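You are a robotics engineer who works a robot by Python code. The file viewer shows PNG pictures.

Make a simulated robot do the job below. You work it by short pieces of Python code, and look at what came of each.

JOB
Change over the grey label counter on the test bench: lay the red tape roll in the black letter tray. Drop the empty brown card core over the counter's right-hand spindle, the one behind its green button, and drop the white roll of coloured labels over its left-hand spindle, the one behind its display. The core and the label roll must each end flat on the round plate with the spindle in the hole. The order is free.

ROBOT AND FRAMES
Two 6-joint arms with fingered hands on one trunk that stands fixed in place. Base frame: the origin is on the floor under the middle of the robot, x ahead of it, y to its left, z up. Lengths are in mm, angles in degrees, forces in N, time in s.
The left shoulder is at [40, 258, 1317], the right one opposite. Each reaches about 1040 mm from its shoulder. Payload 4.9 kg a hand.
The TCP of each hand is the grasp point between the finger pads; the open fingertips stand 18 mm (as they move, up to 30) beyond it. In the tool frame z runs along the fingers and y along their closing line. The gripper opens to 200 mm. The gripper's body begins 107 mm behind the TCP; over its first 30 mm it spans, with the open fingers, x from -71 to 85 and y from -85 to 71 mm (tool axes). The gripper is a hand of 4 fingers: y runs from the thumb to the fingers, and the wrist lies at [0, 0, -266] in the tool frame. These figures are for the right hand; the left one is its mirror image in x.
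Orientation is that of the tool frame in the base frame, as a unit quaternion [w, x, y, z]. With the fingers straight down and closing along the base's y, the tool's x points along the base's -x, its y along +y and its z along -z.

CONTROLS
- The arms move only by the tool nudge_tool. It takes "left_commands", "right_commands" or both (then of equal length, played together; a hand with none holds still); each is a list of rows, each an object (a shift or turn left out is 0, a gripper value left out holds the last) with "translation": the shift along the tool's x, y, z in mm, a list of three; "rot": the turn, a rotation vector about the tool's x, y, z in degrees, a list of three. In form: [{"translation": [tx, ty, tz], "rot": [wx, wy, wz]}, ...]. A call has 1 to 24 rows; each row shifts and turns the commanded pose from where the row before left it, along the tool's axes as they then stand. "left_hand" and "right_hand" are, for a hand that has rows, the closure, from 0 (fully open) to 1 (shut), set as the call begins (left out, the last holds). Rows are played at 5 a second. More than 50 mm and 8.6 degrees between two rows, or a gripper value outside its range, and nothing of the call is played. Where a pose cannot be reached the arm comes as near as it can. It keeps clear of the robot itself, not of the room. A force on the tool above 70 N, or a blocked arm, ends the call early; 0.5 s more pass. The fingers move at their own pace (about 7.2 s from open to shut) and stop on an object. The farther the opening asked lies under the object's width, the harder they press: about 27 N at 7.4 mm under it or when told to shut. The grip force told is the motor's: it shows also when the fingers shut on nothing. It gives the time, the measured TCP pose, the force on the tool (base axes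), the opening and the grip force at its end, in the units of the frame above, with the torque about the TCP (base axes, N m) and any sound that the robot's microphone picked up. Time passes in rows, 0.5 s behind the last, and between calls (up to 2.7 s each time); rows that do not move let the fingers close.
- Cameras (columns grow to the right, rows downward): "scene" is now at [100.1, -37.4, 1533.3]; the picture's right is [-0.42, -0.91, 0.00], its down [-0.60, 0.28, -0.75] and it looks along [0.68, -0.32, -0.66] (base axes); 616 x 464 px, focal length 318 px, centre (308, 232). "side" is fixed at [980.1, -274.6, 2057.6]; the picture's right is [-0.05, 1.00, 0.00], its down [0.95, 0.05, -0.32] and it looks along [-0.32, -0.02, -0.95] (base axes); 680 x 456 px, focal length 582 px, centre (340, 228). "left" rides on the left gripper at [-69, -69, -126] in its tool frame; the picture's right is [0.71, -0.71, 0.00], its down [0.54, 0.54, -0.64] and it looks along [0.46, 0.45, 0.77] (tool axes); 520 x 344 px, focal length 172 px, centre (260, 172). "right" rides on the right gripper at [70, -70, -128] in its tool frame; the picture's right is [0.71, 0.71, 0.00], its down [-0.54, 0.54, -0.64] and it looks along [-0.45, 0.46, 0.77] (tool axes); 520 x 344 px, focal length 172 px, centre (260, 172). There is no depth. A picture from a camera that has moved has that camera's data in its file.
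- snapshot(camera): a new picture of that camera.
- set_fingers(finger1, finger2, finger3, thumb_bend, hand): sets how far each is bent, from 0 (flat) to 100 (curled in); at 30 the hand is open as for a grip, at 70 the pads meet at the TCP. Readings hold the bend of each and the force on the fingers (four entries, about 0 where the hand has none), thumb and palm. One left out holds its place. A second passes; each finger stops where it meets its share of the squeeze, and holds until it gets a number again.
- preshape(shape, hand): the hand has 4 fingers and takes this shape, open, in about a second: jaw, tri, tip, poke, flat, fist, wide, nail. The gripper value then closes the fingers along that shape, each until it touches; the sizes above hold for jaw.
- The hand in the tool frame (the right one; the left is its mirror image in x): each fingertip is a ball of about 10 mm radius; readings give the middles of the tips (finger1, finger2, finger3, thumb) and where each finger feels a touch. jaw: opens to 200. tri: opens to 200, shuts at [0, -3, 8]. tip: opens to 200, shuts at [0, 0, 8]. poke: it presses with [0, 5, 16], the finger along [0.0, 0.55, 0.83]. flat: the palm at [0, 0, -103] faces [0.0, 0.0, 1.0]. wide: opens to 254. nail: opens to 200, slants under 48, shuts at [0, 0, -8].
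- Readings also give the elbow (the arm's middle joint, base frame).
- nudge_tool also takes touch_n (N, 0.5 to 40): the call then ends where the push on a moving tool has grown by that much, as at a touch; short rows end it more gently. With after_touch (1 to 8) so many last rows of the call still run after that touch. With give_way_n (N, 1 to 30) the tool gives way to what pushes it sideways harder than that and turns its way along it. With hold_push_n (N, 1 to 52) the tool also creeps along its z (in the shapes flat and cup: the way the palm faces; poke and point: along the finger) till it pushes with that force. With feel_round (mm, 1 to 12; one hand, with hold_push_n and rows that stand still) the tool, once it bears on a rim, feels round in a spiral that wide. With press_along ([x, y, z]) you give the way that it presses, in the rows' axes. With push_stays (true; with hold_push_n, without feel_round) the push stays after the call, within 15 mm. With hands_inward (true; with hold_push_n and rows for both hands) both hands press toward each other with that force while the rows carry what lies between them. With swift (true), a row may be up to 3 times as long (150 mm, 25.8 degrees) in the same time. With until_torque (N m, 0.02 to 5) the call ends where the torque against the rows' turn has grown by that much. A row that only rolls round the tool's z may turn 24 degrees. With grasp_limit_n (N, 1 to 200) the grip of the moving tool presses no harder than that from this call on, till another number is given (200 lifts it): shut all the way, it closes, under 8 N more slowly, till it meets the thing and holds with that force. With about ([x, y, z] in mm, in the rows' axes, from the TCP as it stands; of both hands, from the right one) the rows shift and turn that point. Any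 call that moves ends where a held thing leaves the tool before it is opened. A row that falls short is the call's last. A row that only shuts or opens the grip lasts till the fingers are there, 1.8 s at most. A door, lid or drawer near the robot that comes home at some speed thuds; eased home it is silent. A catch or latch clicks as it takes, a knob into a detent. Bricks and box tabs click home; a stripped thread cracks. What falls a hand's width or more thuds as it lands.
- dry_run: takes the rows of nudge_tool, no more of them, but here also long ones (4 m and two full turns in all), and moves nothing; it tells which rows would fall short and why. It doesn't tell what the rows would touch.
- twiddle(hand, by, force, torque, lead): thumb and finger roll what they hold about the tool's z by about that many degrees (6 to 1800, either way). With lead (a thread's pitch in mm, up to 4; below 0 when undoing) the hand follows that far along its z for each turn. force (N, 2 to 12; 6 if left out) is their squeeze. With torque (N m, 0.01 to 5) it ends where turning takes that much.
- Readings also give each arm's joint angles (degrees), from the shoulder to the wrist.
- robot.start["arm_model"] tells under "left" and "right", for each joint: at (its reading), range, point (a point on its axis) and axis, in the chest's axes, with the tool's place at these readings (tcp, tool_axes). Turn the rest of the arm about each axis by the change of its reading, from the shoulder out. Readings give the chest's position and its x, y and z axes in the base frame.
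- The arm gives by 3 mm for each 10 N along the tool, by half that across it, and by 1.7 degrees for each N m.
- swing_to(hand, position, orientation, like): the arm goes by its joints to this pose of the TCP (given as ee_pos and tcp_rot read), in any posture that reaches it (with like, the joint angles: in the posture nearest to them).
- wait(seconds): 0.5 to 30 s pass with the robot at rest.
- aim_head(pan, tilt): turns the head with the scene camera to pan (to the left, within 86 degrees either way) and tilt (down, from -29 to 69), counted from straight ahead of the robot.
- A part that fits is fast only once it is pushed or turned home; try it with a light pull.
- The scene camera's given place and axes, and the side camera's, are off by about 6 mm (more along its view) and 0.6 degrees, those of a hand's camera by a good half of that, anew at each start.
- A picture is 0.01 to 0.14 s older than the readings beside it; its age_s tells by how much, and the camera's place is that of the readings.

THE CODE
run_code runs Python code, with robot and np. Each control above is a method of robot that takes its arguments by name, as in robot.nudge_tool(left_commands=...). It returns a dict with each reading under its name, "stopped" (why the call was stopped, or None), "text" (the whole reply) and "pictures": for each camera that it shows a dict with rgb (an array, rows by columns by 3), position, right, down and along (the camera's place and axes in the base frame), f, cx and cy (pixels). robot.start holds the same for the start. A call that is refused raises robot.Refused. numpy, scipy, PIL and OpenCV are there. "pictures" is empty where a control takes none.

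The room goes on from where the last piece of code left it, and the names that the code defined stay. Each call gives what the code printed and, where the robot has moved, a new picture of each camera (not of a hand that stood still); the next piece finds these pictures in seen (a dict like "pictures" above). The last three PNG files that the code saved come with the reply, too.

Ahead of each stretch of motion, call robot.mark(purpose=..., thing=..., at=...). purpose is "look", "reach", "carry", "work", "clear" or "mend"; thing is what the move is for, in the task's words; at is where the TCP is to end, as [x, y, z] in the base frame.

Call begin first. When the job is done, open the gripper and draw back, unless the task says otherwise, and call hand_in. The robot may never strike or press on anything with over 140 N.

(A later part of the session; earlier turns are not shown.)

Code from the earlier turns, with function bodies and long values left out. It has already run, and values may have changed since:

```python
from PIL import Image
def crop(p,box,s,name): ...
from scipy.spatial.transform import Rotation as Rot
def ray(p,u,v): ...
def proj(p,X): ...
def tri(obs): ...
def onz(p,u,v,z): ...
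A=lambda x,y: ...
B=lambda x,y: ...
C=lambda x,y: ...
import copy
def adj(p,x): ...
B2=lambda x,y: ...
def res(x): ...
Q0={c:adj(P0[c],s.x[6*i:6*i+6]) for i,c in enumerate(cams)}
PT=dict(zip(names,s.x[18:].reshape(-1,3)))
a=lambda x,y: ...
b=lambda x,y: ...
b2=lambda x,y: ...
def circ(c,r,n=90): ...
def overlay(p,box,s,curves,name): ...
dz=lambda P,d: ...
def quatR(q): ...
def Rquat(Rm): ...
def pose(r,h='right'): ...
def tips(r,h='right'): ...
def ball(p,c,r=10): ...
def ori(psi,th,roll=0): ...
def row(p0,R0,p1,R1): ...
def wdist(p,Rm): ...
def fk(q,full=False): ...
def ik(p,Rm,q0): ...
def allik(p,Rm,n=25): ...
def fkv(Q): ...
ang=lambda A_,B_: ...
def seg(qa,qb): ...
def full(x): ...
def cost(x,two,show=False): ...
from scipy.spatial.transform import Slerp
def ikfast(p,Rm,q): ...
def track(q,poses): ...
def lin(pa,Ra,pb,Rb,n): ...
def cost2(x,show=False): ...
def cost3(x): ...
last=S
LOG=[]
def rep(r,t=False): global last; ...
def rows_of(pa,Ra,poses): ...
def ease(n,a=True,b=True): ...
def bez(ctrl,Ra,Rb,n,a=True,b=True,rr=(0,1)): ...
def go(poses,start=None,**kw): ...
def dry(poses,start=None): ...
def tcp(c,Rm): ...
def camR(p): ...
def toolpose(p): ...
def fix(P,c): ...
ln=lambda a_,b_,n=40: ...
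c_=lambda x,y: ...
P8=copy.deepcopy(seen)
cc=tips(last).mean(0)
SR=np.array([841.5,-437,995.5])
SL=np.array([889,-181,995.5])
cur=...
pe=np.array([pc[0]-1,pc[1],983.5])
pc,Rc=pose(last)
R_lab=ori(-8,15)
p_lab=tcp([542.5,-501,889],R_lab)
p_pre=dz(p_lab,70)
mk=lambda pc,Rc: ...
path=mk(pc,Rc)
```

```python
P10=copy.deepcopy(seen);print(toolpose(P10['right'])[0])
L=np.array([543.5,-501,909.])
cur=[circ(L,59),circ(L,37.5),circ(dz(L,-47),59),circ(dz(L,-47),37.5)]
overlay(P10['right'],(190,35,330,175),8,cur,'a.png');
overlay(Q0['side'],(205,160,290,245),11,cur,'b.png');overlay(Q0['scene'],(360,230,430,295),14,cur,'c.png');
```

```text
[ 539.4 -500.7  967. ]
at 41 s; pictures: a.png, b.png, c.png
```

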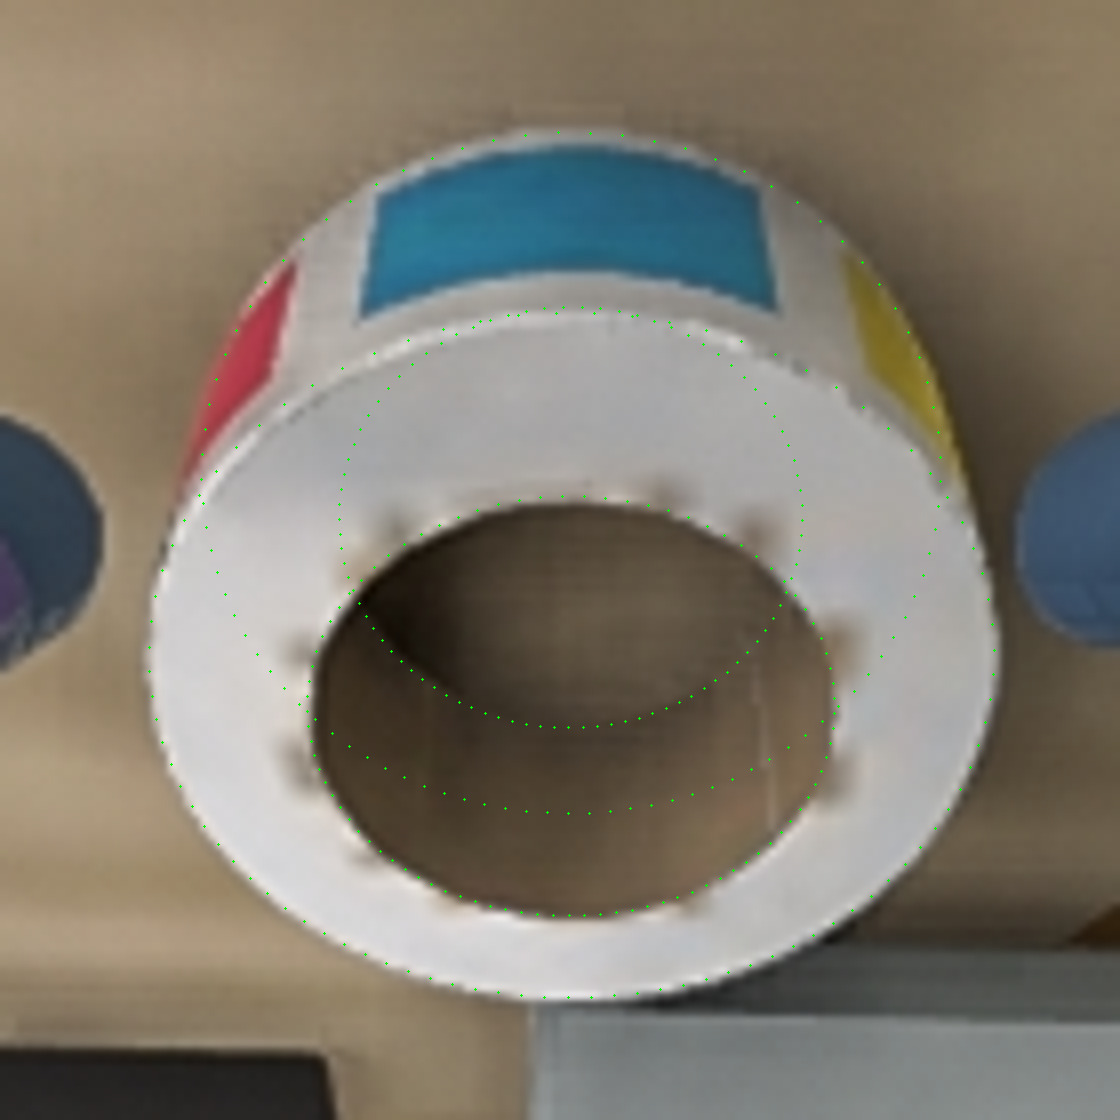

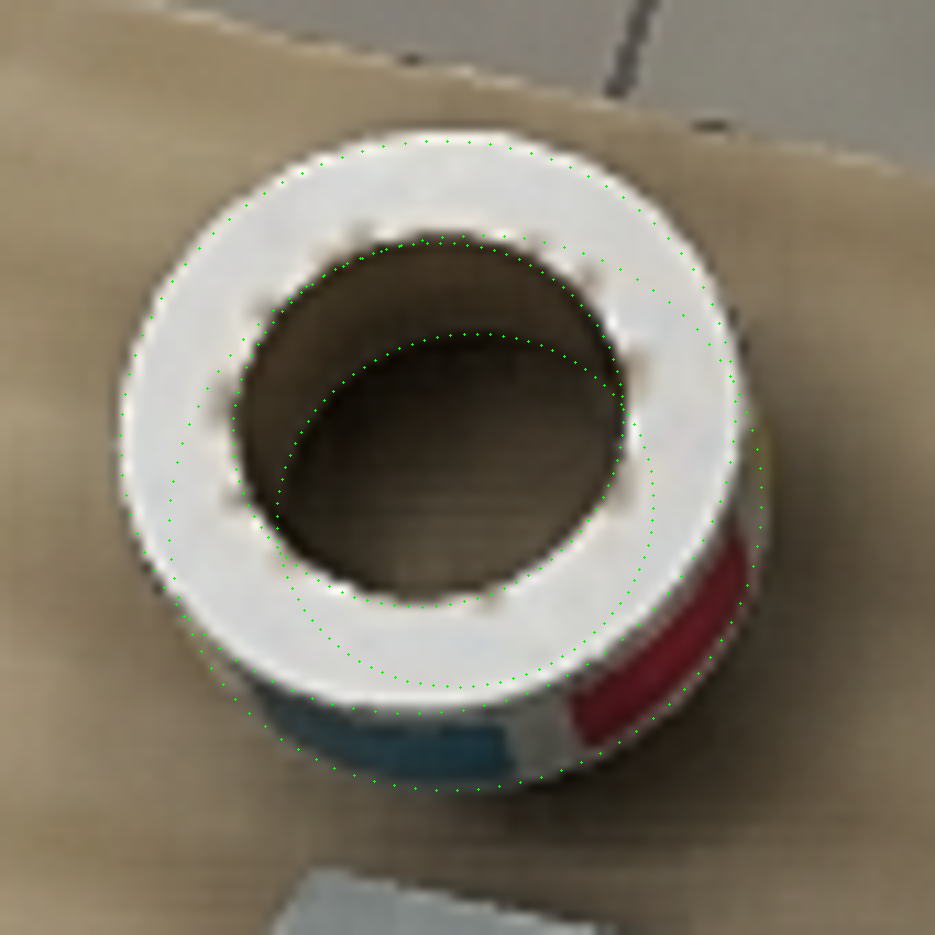

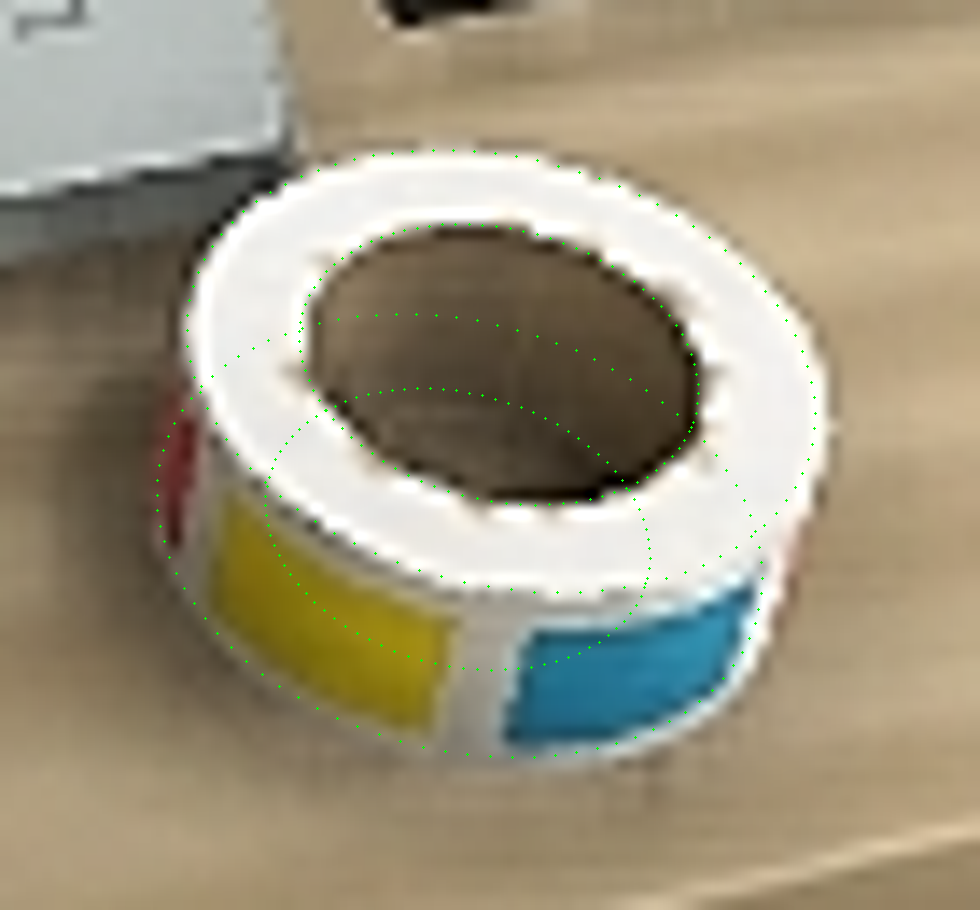

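```python
pc,Rc=pose(last)
R_lab=ori(-8,15.8);p_lab=tcp([543.2,-501,889.3],R_lab)
robot.mark(purpose='reach',thing='white roll of coloured labels',at=p_lab.tolist())
go(bez([pc,dz(p_lab,50),dz(p_lab,30),p_lab],Rc,R_lab,6))
print(tips(last))
if not last['stopped'] and np.linalg.norm(last['right_ft_force'])<4 and tips(last)[:,2].mean()<892:
    rep(robot.nudge_tool(right_commands=[{}],right_hand=0.49,grasp_limit_n=15))
    print(tips(last))
```

```text
t 43.0 stop None p [ 538.9 -499.3  896.2] z [0.268, -0.034, -0.963] F [0.0, 0.3, 0.3] T [0.02, 0.05, -0.03] gap 134.7 gf 0.1 ff [0.0, 0.0, 0.1, 0.1, 0.0, 0.0] q [1.8, 52.6, 0.0, 106.4, 81.9, -105.3, 9.1] tips [[77.5, 0.0, 8.0], [-0.4, 77.3, 8.1], [-78.2, -0.6, 8.1], [0.2, -76.9, 7.4]]
    right joints allow a turn about the tool's z of [160.0, -180.0]
[[ 496.4 -438.   873.9]
 [ 601.  -453.1  903.5]
 [ 585.7 -562.1  903.1]
 [ 481.4 -546.   874.1]]
t 44.0 stop None p [ 538.7 -499.6  896.2] z [0.263, -0.036, -0.964] F [1.1, -0.2, -0.2] T [0.0, 0.15, -0.04] gap 114.1 gf 15.2 ff [11.7, 13.3, 11.7, 0.0, 12.0, 0.0] q [2.0, 52.4, 0.0, 106.3, 82.0, -105.8, 9.2] tips [[66.8, -0.2, 8.2], [0.5, 68.0, 8.6], [-66.8, 0.1, 8.6], [0.2, -65.4, 7.8]]
    left_mean force [-0.22, -0.13, -0.11]
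    right_mean force [0.27, 0.32, 0.27]
    right_touch [[60.3, -1.0, 9.0], [0.9, 61.0, 6.5], [-59.6, 0.4, 6.9], [1.3, -59.3, 9.0]]
    right joints allow a turn about the tool's z of [160.0, -180.0]
[[ 502.2 -446.8  875.8]
 [ 593.3 -458.4  900.6]
 [ 579.5 -553.   900.4]
 [ 490.  -539.2  876.3]]
at 44 s; pictures: scene, right, side
```

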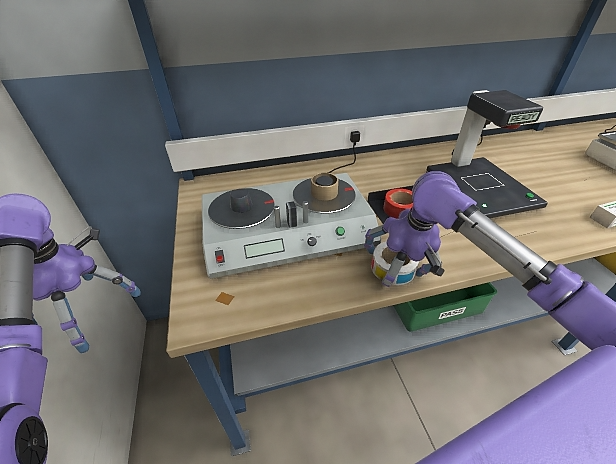

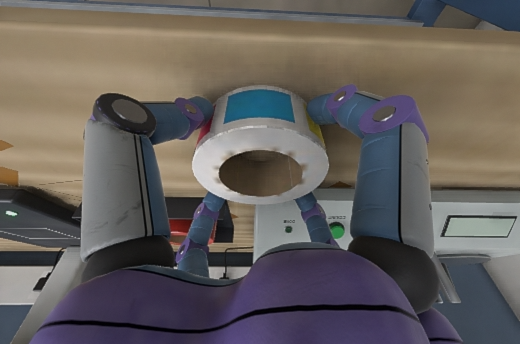

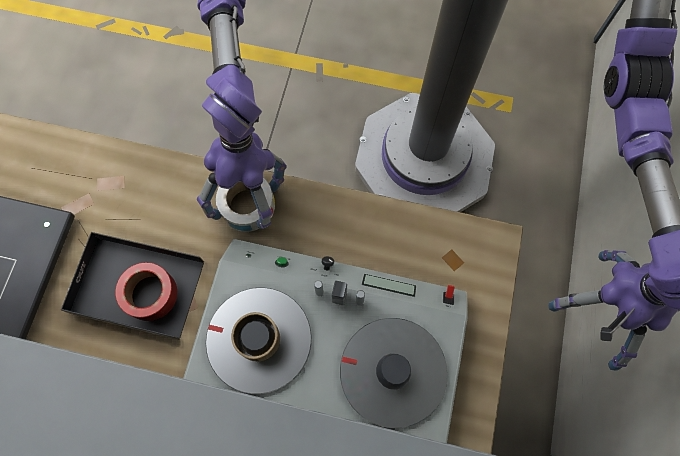

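```python
P11=copy.deepcopy(seen)
pc,Rc=pose(last);cl=tips(last).mean(0)
roll_bot=(circ([cl[0],cl[1],862],59.3)-pc)@Rc;roll_top=(circ([cl[0],cl[1],909.3],59.3)-pc)@Rc
hole_bot=(circ([cl[0],cl[1],862],37.5)-pc)@Rc;hole_top=(circ([cl[0],cl[1],909.3],37.5)-pc)@Rc
body=np.vstack([roll_bot,hole_bot,roll_top,last['right_fingertips']])
R_l2=ori(4,18.7);p_l2=tcp([887.5,-181.2,978],R_l2);print(wdist(p_l2,R_l2))
obst=np.vstack([ln(dz(PT['post1'],4),dz(PT['post2'],4))+[dx,0,0] for dx in(-16,0,16)]+[circ(SL,26),circ([842,-437,997],42),dz(PT['knob'],5),dz(PT['green'],5),ln(PT['counter FR'],PT['counter FL'])])
def mkpath():
    a_=bez([dz(pc,24),dz(pc,130),[600,-440,1115],[800,-270,1095],dz(p_l2,115),dz(p_l2,60)],Rc,R_l2,19,a=False,rr=(0,.5))
    return [(dz(pc,8),Rc),(dz(pc,24),Rc)]+a_
path=mkpath();T=track(last['right_joint angles'],path)
for (p,Rm),q in zip(path,T):
    W=p+body@Rm.T;print(p,q,round(np.linalg.norm(W[:,None]-obst[None],axis=2).min()))
dry(path+[(dz(p_l2,-4),R_l2)])
```

```text
767.2806909589997
[ 538.7 -499.6  904.2] [   2.1   53.5    0.   106.9   83.2 -106.2   10.1    0. ] 35
[ 538.7 -499.6  920.2] [   2.8   55.2    0.   107.9   85.6 -107.4   11.7    0. ] 29
[ 541.1 -497.3  951.3] [   4.6   58.     0.   109.3   90.  -109.5   13.1    0. ] 40
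[ 548.8 -490.1  980.7] [   8.7   57.1    0.   109.9   93.5 -115.2   15.     0. ] 62
[ 561.8 -478.2 1006.4] [  14.4   52.5    0.   109.5   96.1 -124.4   17.9    0. ] 86
[ 578.9 -462.6 1027.5] [  20.4   46.1    0.   108.3   98.  -134.8   21.3    0. ] 83
[ 598.6 -444.9 1044.1] [  25.8   39.3    0.   106.4   99.2 -144.5   24.7    0. ] 86
[ 619.7 -425.8 1057.1] [  30.6   32.9    0.   103.9   99.6 -152.5   27.3    0. ] 85
[ 641.8 -406.  1067.2] [  34.6   27.1    0.   101.    98.3 -157.9   28.3    0. ] 59
[ 664.3 -385.7 1075. ] [  38.2   21.9    0.    97.7   94.8 -160.    26.9    0. ] 39
[ 687.2 -365.2 1081. ] [  41.4   17.4    0.    94.1   88.8 -158.8   22.8    0. ] 38
[ 710.2 -344.4 1085.3] [  44.6   13.1    0.    89.8   81.4 -155.9   18.7    0. ] 41
[ 733.3 -323.4 1088.3] [  47.7    9.3    0.    85.    73.5 -151.6   14.     0. ] 43
[ 756.4 -302.4 1090. ] [  50.8    6.1    0.    79.8   65.7 -146.3    9.4    0. ] 43
[ 779.5 -281.3 1090.5] [  53.9    3.2    0.    73.9   58.5 -140.6    5.1    0. ] 42
[ 802.5 -260.  1089.6] [  57.2    0.8    0.    67.4   52.  -134.4    1.2    0. ] 41
[ 825.3 -238.8 1087.2] [  60.8   -1.3    0.    59.9   45.9 -127.8   -2.3    0. ] 39
[ 847.9 -217.5 1082.4] [  64.9   -3.1    0.    51.1   40.3 -120.4   -5.6    0. ] 43
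[ 869.4 -196.8 1073.3] [  69.8   -4.5    0.    40.3   34.7 -111.5   -9.     0. ] 44
[ 882.9 -183.5 1057.6] [  73.6   -5.4    0.    30.6   30.5 -103.3  -11.9    0. ] 29
[ 884.9 -181.4 1045.6] [  73.8   -5.5    0.    28.5   29.2 -100.7  -13.     0. ] 18
every row is in reach
right fingertips at the last pose, as now bent (base frame): [[841.0, -138.0, 960.0], [931.0, -131.0, 991.0], [937.0, -227.0, 991.0], [848.0, -232.0, 961.0]]
at 44 s; pictures: scene, side
```

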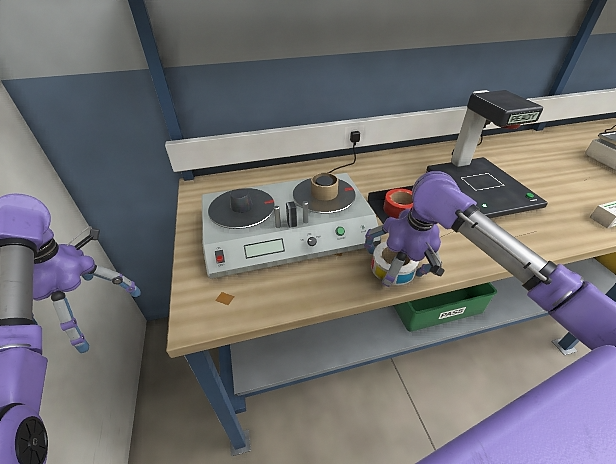

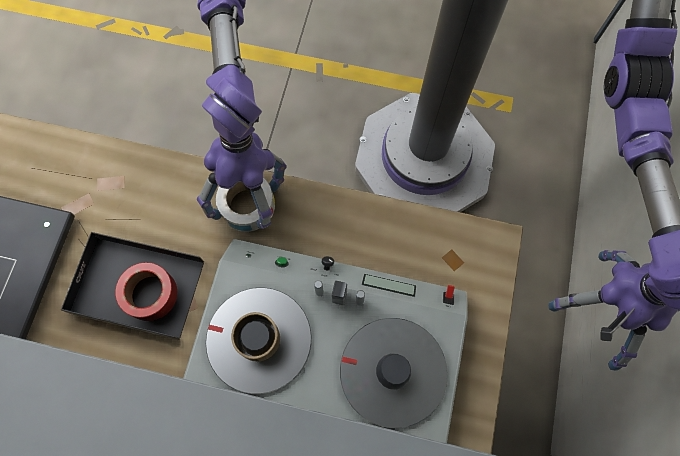

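```python
path=[(dz(pc,8),Rc),(dz(pc,24),Rc)]+bez([dz(pc,24),dz(pc,128),[600,-440,1106],[800,-270,1092],dz(p_l2,112),dz(p_l2,60)],Rc,R_l2,19,a=False,rr=(0,.4))
robot.mark(purpose='carry',thing='white roll of coloured labels',at=p_l2.tolist())
if dry(path): go(path)
```

```text
every row is in reach
right fingertips at the last pose, as now bent (base frame): [[841.0, -138.0, 1025.0], [931.0, -131.0, 1056.0], [937.0, -226.0, 1056.0], [848.0, -232.0, 1025.0]]
t 48.8 stop None p [ 883.8 -182.3 1048.1] z [0.324, 0.016, -0.946] F [0.3, -0.9, -1.6] T [0.0, -0.02, 0.01] gap 114.0 gf 15.5 ff [11.2, 12.6, 12.3, 0.1, 11.5, 0.0] q [73.1, -5.6, 0.0, 30.1, 29.2, -101.6, -12.5] tips [[66.8, -0.2, 8.2], [0.5, 68.0, 8.6], [-66.8, 0.1, 8.6], [0.2, -65.4, 7.8]]
    right_touch [[60.6, -1.2, 9.5], [0.2, 60.7, 7.2], [-59.3, -0.2, 6.6], [0.2, -59.2, 8.9]]
    right joints allow a turn about the tool's z of [180.0, -160.0]
at 49 s; pictures: scene, right, side
```

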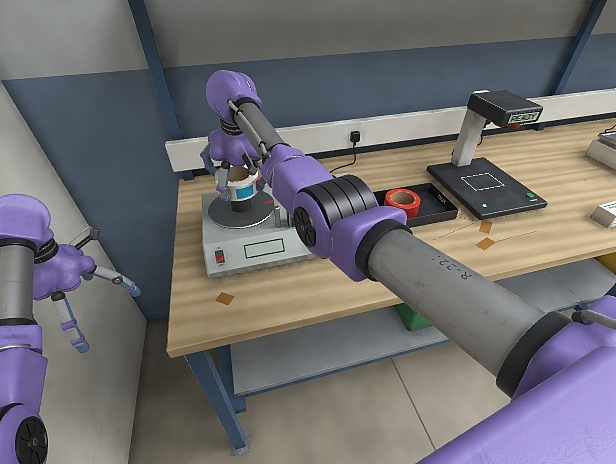

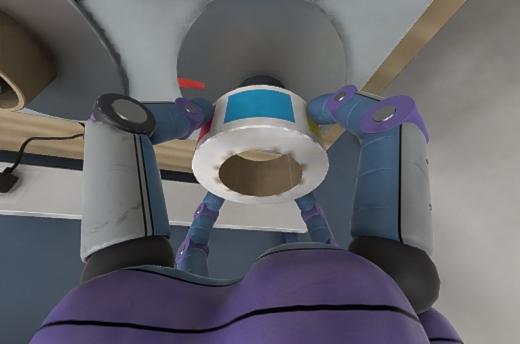

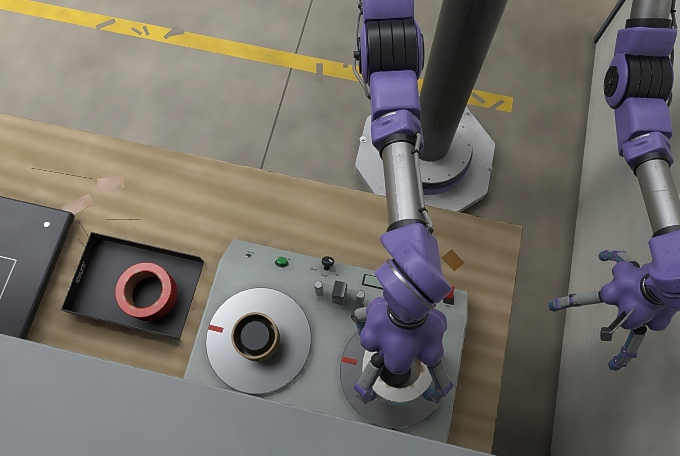

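```python
P12=copy.deepcopy(seen);pc,Rc=pose(last)
Wd=lambda X:pc+X@Rc.T
print(Wd(hole_bot).mean(0),Wd(roll_bot)[:,2].min(),toolpose(P12['right'])[0])
cur=[Wd(roll_bot),Wd(roll_top),Wd(hole_top),circ(SL,26),circ(dz(SL,-46),98),circ(dz(SL,-46),32.5)]
overlay(P12['right'],(160,0,370,215),5,cur,'a.png');
overlay(fix(P12,'side'),(330,310,460,440),8,cur,'b.png');overlay(fix(P12,'scene'),(200,150,285,235),11,cur,'c.png');
```

```text
[ 888.8 -181.6 1014.1] 1010.4451720726858 [ 885.2 -181.7 1048.6]
at 49 s; pictures: a.png, b.png, c.png
```

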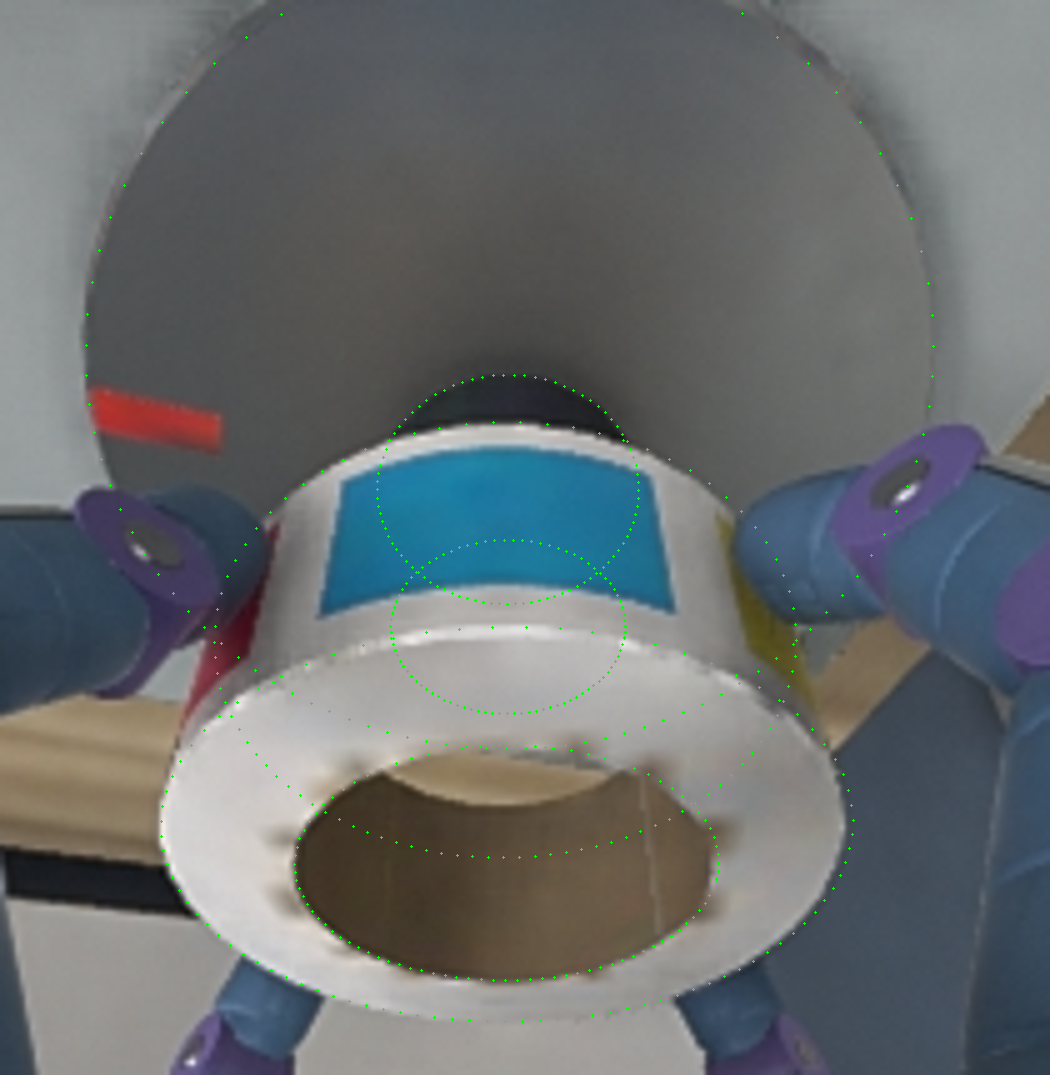

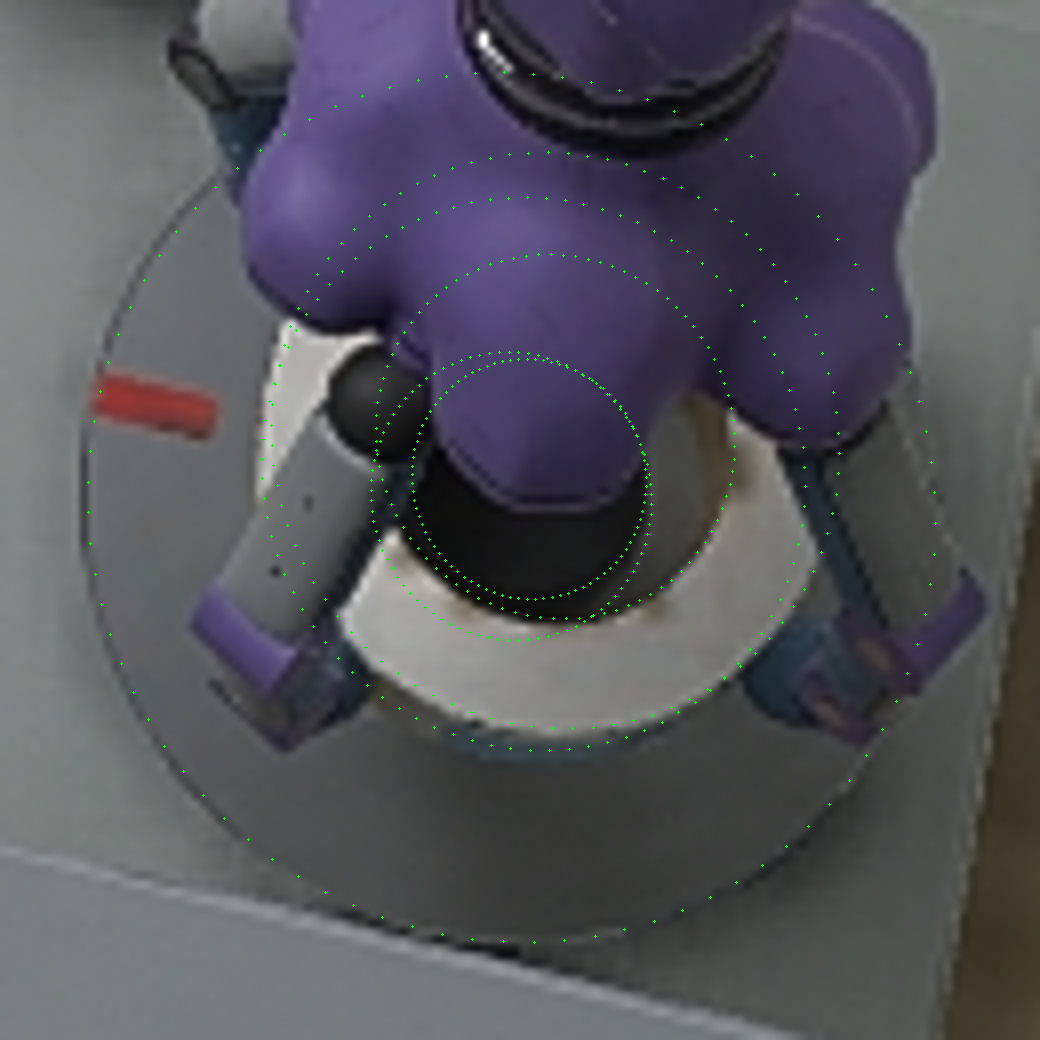

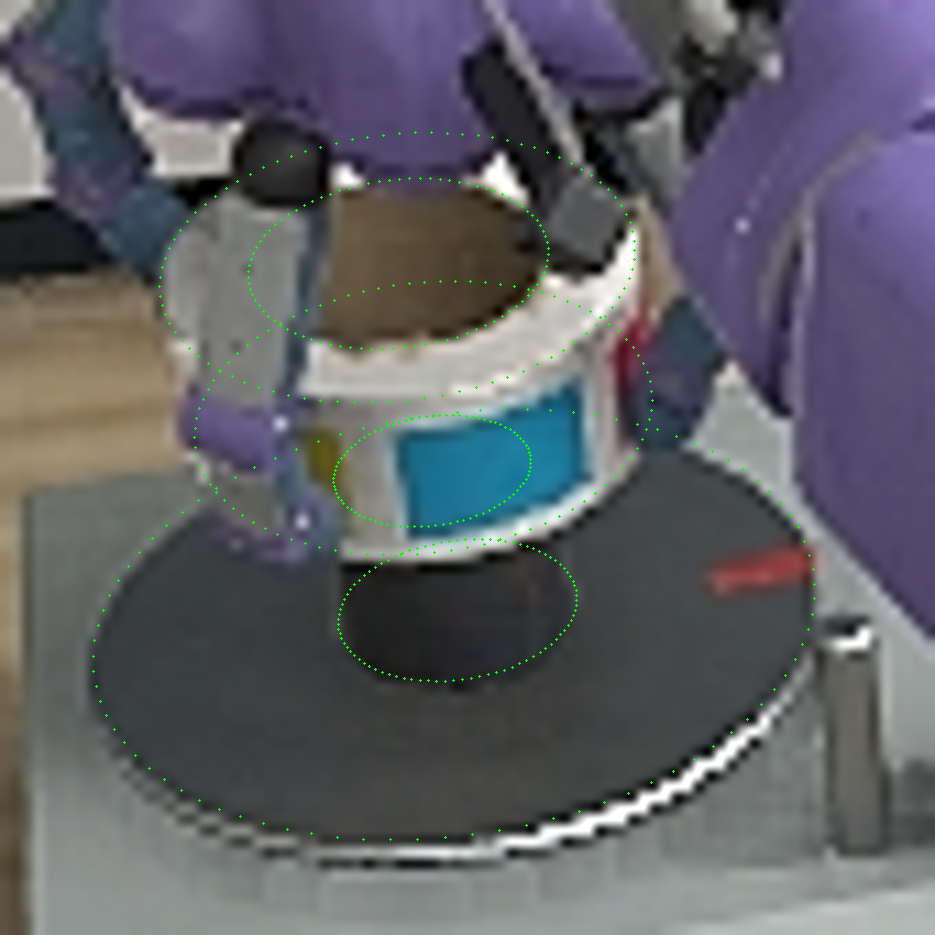

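```python
R_l3=ori(3,18.4);pe=np.array([884,-182,986.]);print(wdist(pe,R_l3))
sl=Slerp([0,1],Rot.from_matrix([Rc,R_l3]))
path=[(dz(pe,h),sl(min(1,(i+1)/5)).as_matrix()) for i,h in enumerate((52,42,32,21,11,6,3,1,-1,-3,-5))]
robot.mark(purpose='carry',thing='white roll of coloured labels',at=pe.tolist())
if dry(path): go(path,touch_n=4)
pc,Rc=pose(last);print(Wd(hole_bot).mean(0),Wd(roll_bot)[:,2].min(),tips(last))
```

```text
767.5618672098916
every row is in reach
right fingertips at the last pose, as now bent (base frame): [[842.0, -136.0, 958.0], [932.0, -131.0, 989.0], [936.0, -226.0, 988.0], [847.0, -230.0, 958.0]]
t 52.4 stop stopped in row 10 (right hand): the force on the tool changed by as much as was asked; the commanded pose now lies on the row's line, as far along as the tool got p [ 886.5 -180.5  987.1] z [0.313, 0.021, -0.95] F [-0.6, -0.1, -0.8] T [0.01, 0.08, -0.03] gap 114.0 gf 15.4 ff [12.7, 12.9, 12.4, 0.0, 12.4, 0.1] q [72.9, -5.4, 0.0, 21.8, 25.1, -91.3, -15.7] tips [[66.8, -0.2, 8.2], [0.5, 68.0, 8.6], [-66.8, 0.1, 8.6], [0.2, -65.4, 7.8]]
    right_touch [[59.6, -1.3, 8.9], [1.4, 61.8, 7.6], [-59.6, 1.2, 7.1], [-0.1, -58.9, 9.0]]
    right joints allow a turn about the tool's z of [180.0, -150.0]
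    stopped in row 10 (right hand) the force on the tool changed by as much as was asked; the commanded pose now lies on the row's line, as far along as the tool got
[ 891.1 -179.5  953.1] 950.0851275400123 [[ 841.8 -135.5  964.7]
 [ 932.  -129.7  994.2]
 [ 936.4 -225.2  993.5]
 [ 847.3 -228.5  964.9]]
at 52 s; pictures: scene, right, side
```

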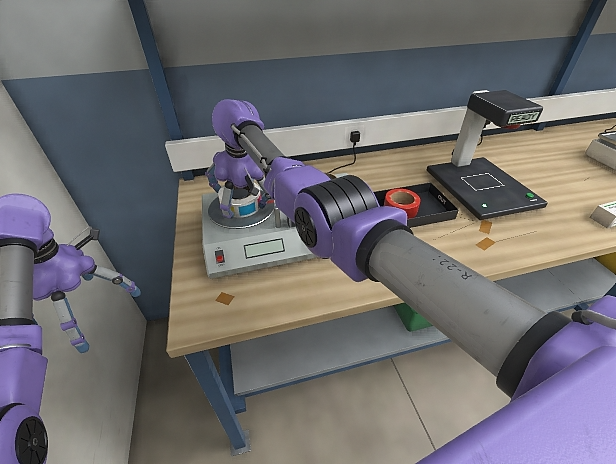

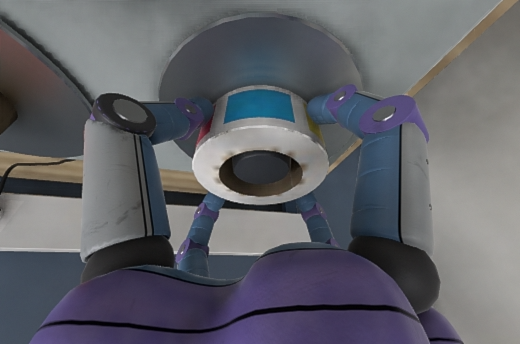

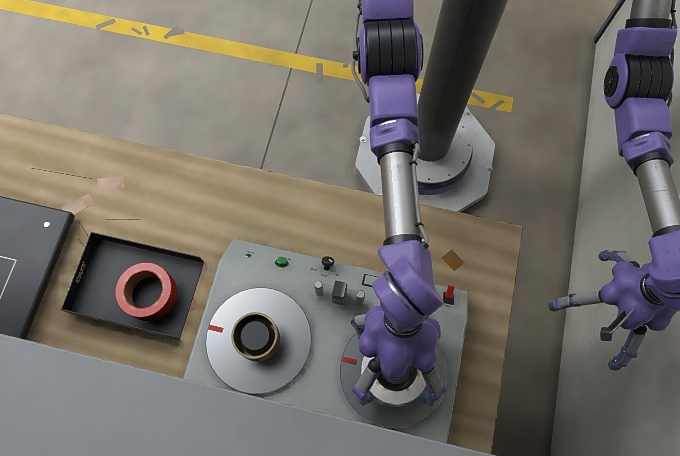

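```python
pf=np.array([745,-270,1150.]);Rf=ori(0,30)
mk=lambda pc,Rc:[(dz(pc,h),Rc) for h in (8,24,48)]+bez([dz(pc,48),dz(pc,135),pf],Rc,Rf,8,a=False)
if dry(mk(pc,Rc)):
    robot.mark(purpose='clear',thing='white roll of coloured labels',at=pf.tolist())
    rep(robot.nudge_tool(right_commands=[{}],right_hand=0.335))
    if last['right_finger_gap']>127: go(mk(*pose(last)),right_hand=0.0)
```

```text
every row is in reach
right fingertips at the last pose, as now bent (base frame): [[707.0, -224.0, 1119.0], [790.0, -223.0, 1167.0], [789.0, -318.0, 1167.0], [708.0, -318.0, 1120.0]]
t 53.3 stop None p [ 887.2 -181.8  988.6] z [0.315, 0.022, -0.949] F [0.4, 0.2, -0.1] T [0.0, -0.01, 0.0] gap 133.9 gf 0.0 ff [0.1, 0.0, 0.0, 0.0, 0.0, 0.0] q [73.0, -5.4, 0.0, 21.7, 25.1, -90.9, -15.9] tips [[76.8, 0.1, 7.1], [0.3, 77.0, 8.2], [-75.7, 0.1, 7.9], [0.6, -77.5, 9.0]]
    left_mean force [-0.05, 0.29, -0.07]
    right_mean force [-0.29, 0.08, -0.31]
    right joints allow a turn about the tool's z of [180.0, -150.0]
t 56.0 stop None p [ 744.1 -269.5 1148.4] z [0.504, -0.004, -0.864] F [0.1, -0.2, 0.2] T [-0.01, 0.02, -0.04] gap 199.5 gf 0.0 ff [0.0, 0.1, 0.0, 0.0, 0.0, 0.1] q [47.3, 1.7, 0.0, 94.1, 59.1, -144.6, 12.4] tips [[110.5, 0.3, 8.6], [0.1, 110.4, 8.3], [-109.9, -0.2, 8.7], [0.5, -109.9, 8.8]]
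    right joints allow a turn about the tool's z of [160.0, -180.0]
at 56 s; pictures: scene, right, side
```

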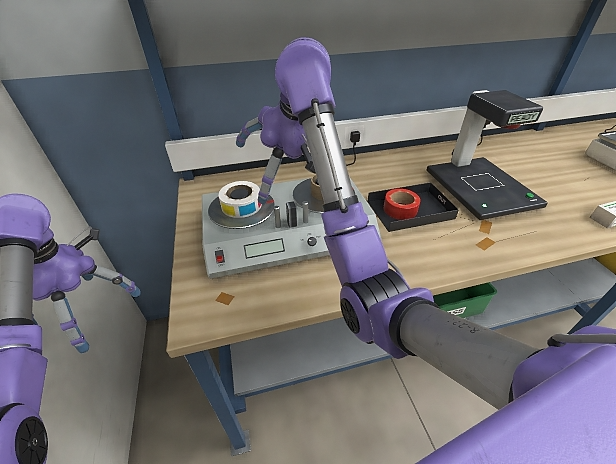

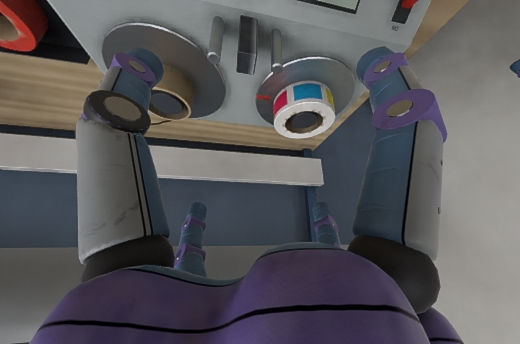

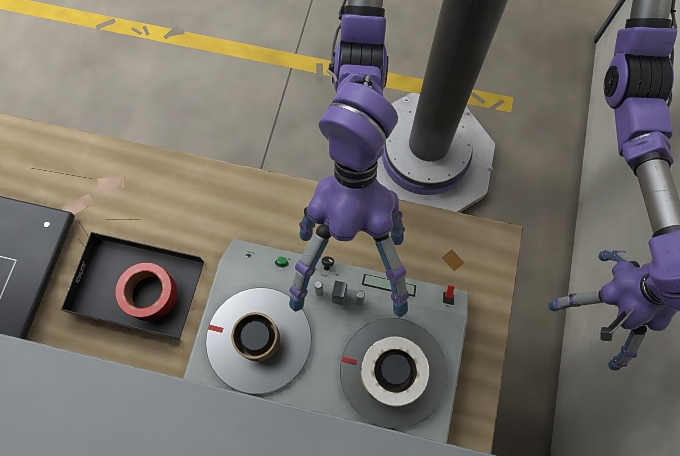

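```python
PF=copy.deepcopy(seen)
cl=np.array([890,-180.5,949.]);cc=np.array([842,-437,948.5]);cr=np.array([753,-680,866.])
cur=[circ(cl,59.3),circ(dz(cl,47.3),59.3),circ(dz(cl,47.3),37.5),circ(cc,41.7),circ(dz(cc,47.5),41.7),circ(cr,55.5),circ(dz(cr,45),55.5)]
overlay(PF['right'],(90,0,380,160),5,cur,'a.png')
i1=overlay(fix(PF,'scene'),(190,160,470,280),5,cur,'b.png');i2=overlay(fix(P10,'scene'),(190,160,470,280),5,cur[3:5],'b.png');Image.fromarray(np.vstack([i1,i2])).save('b.png')
crop(PF['side'],(50,220,480,450),3,'c.png');
print([ (r['t'],k,r[k]) for r in LOG for k in r if 'sound' in k.lower() or 'hear' in k.lower()])
```

```text
[]
at 56 s; pictures: a.png, b.png, c.png
```

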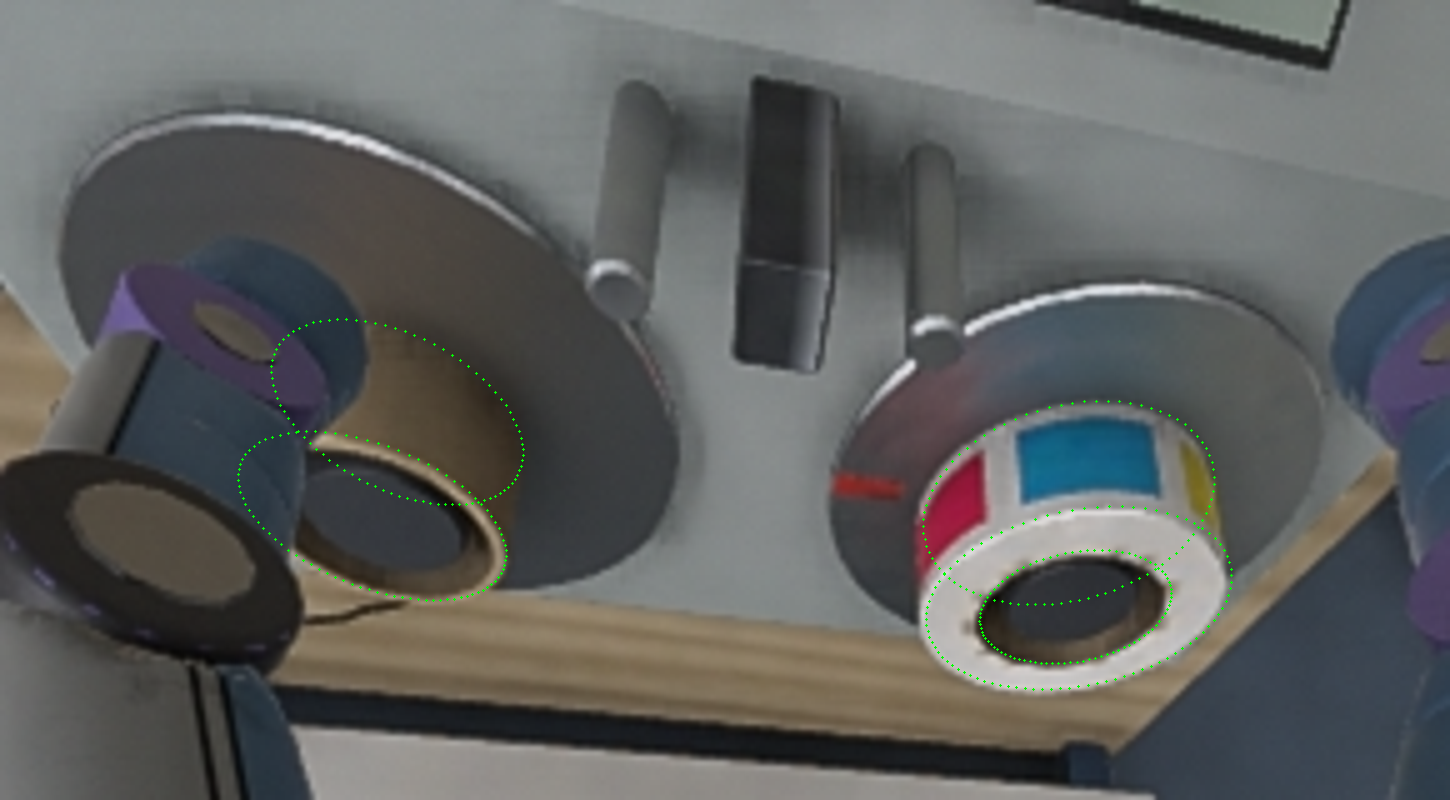

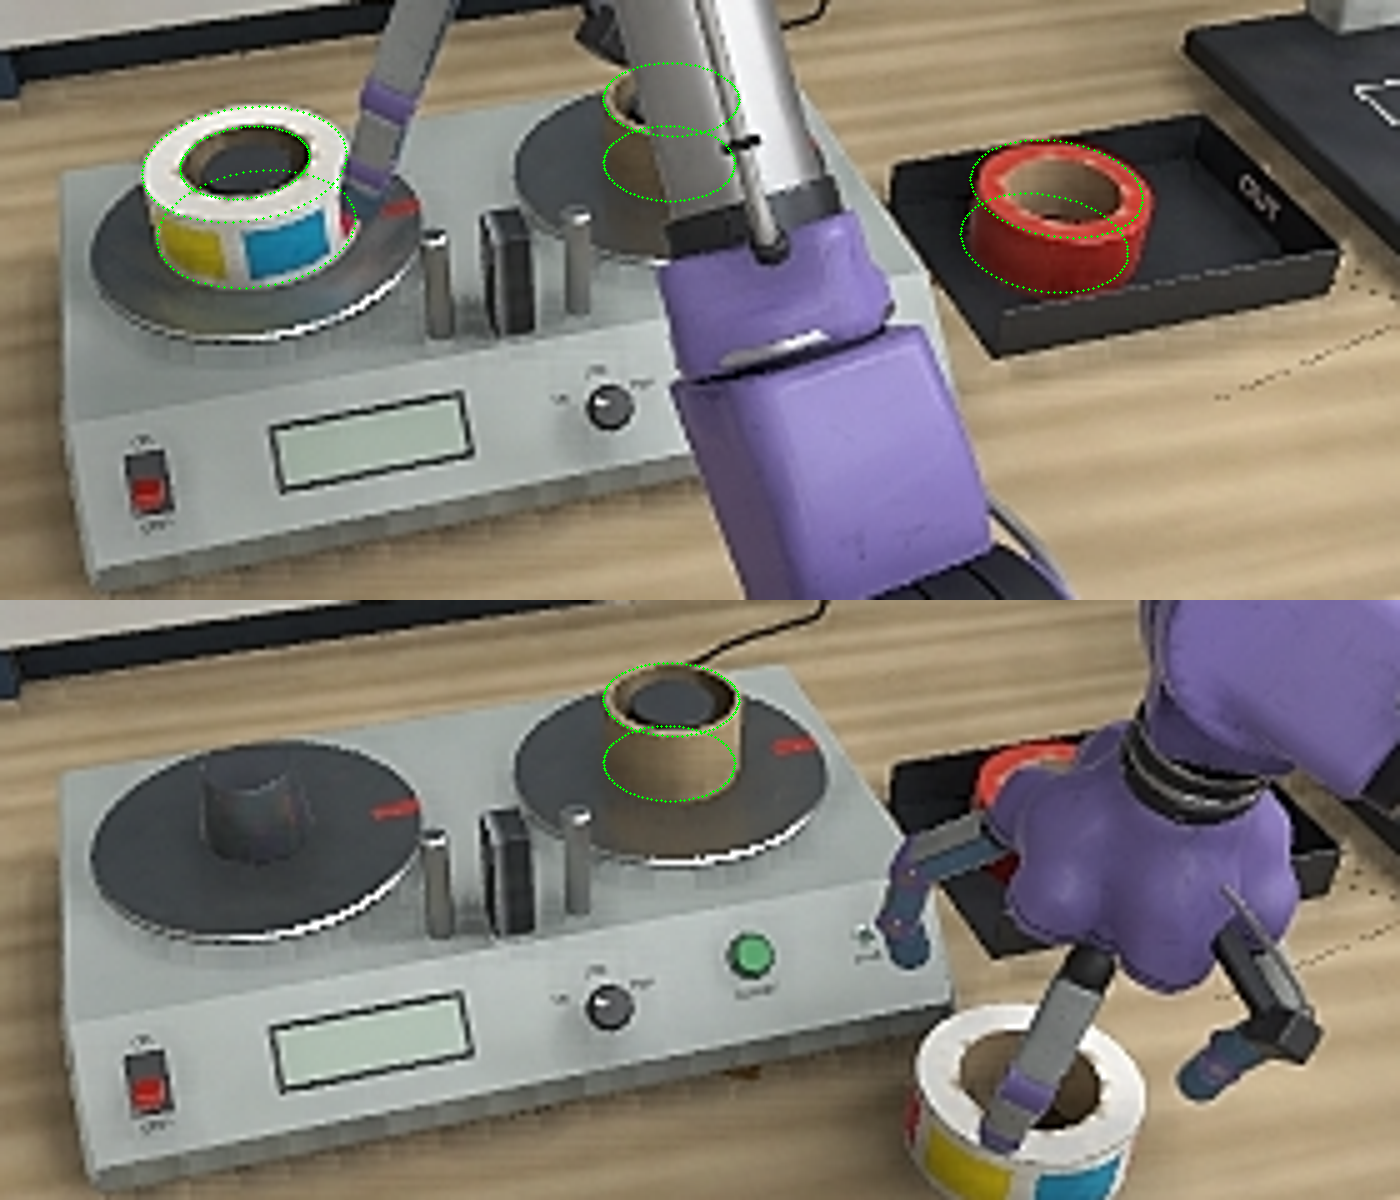

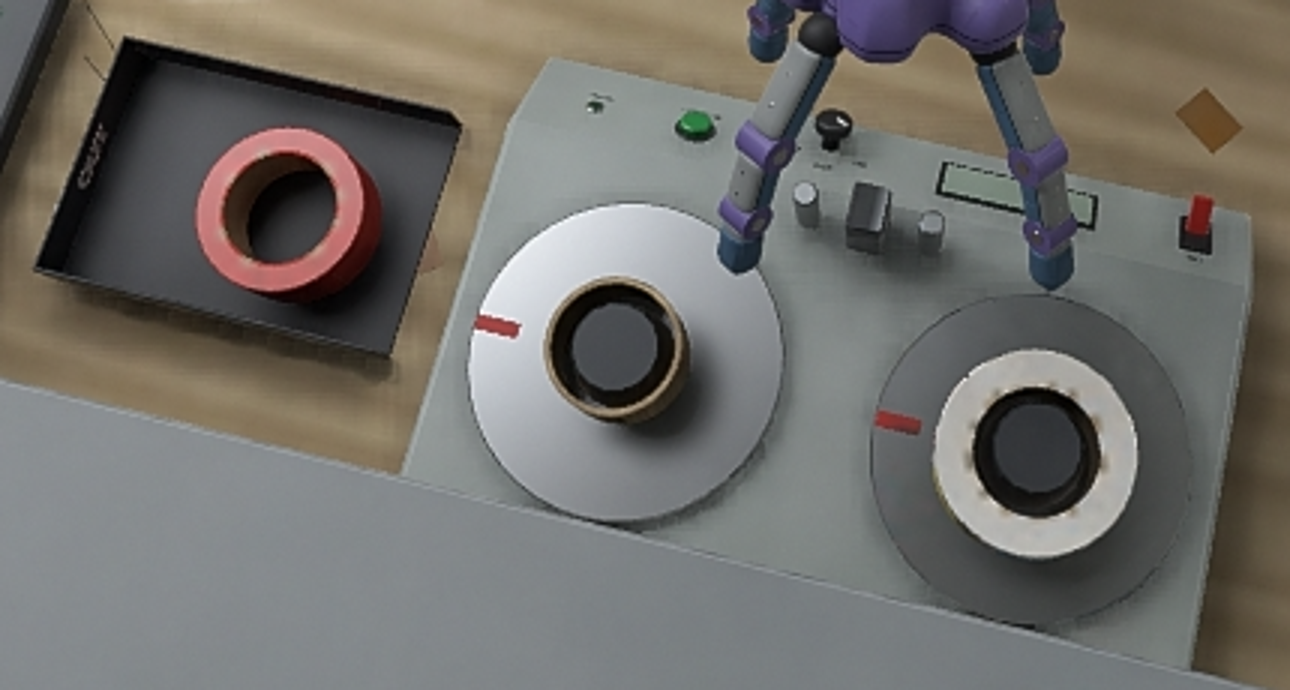

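Request:
hand_in()

```text
Handed in.
```

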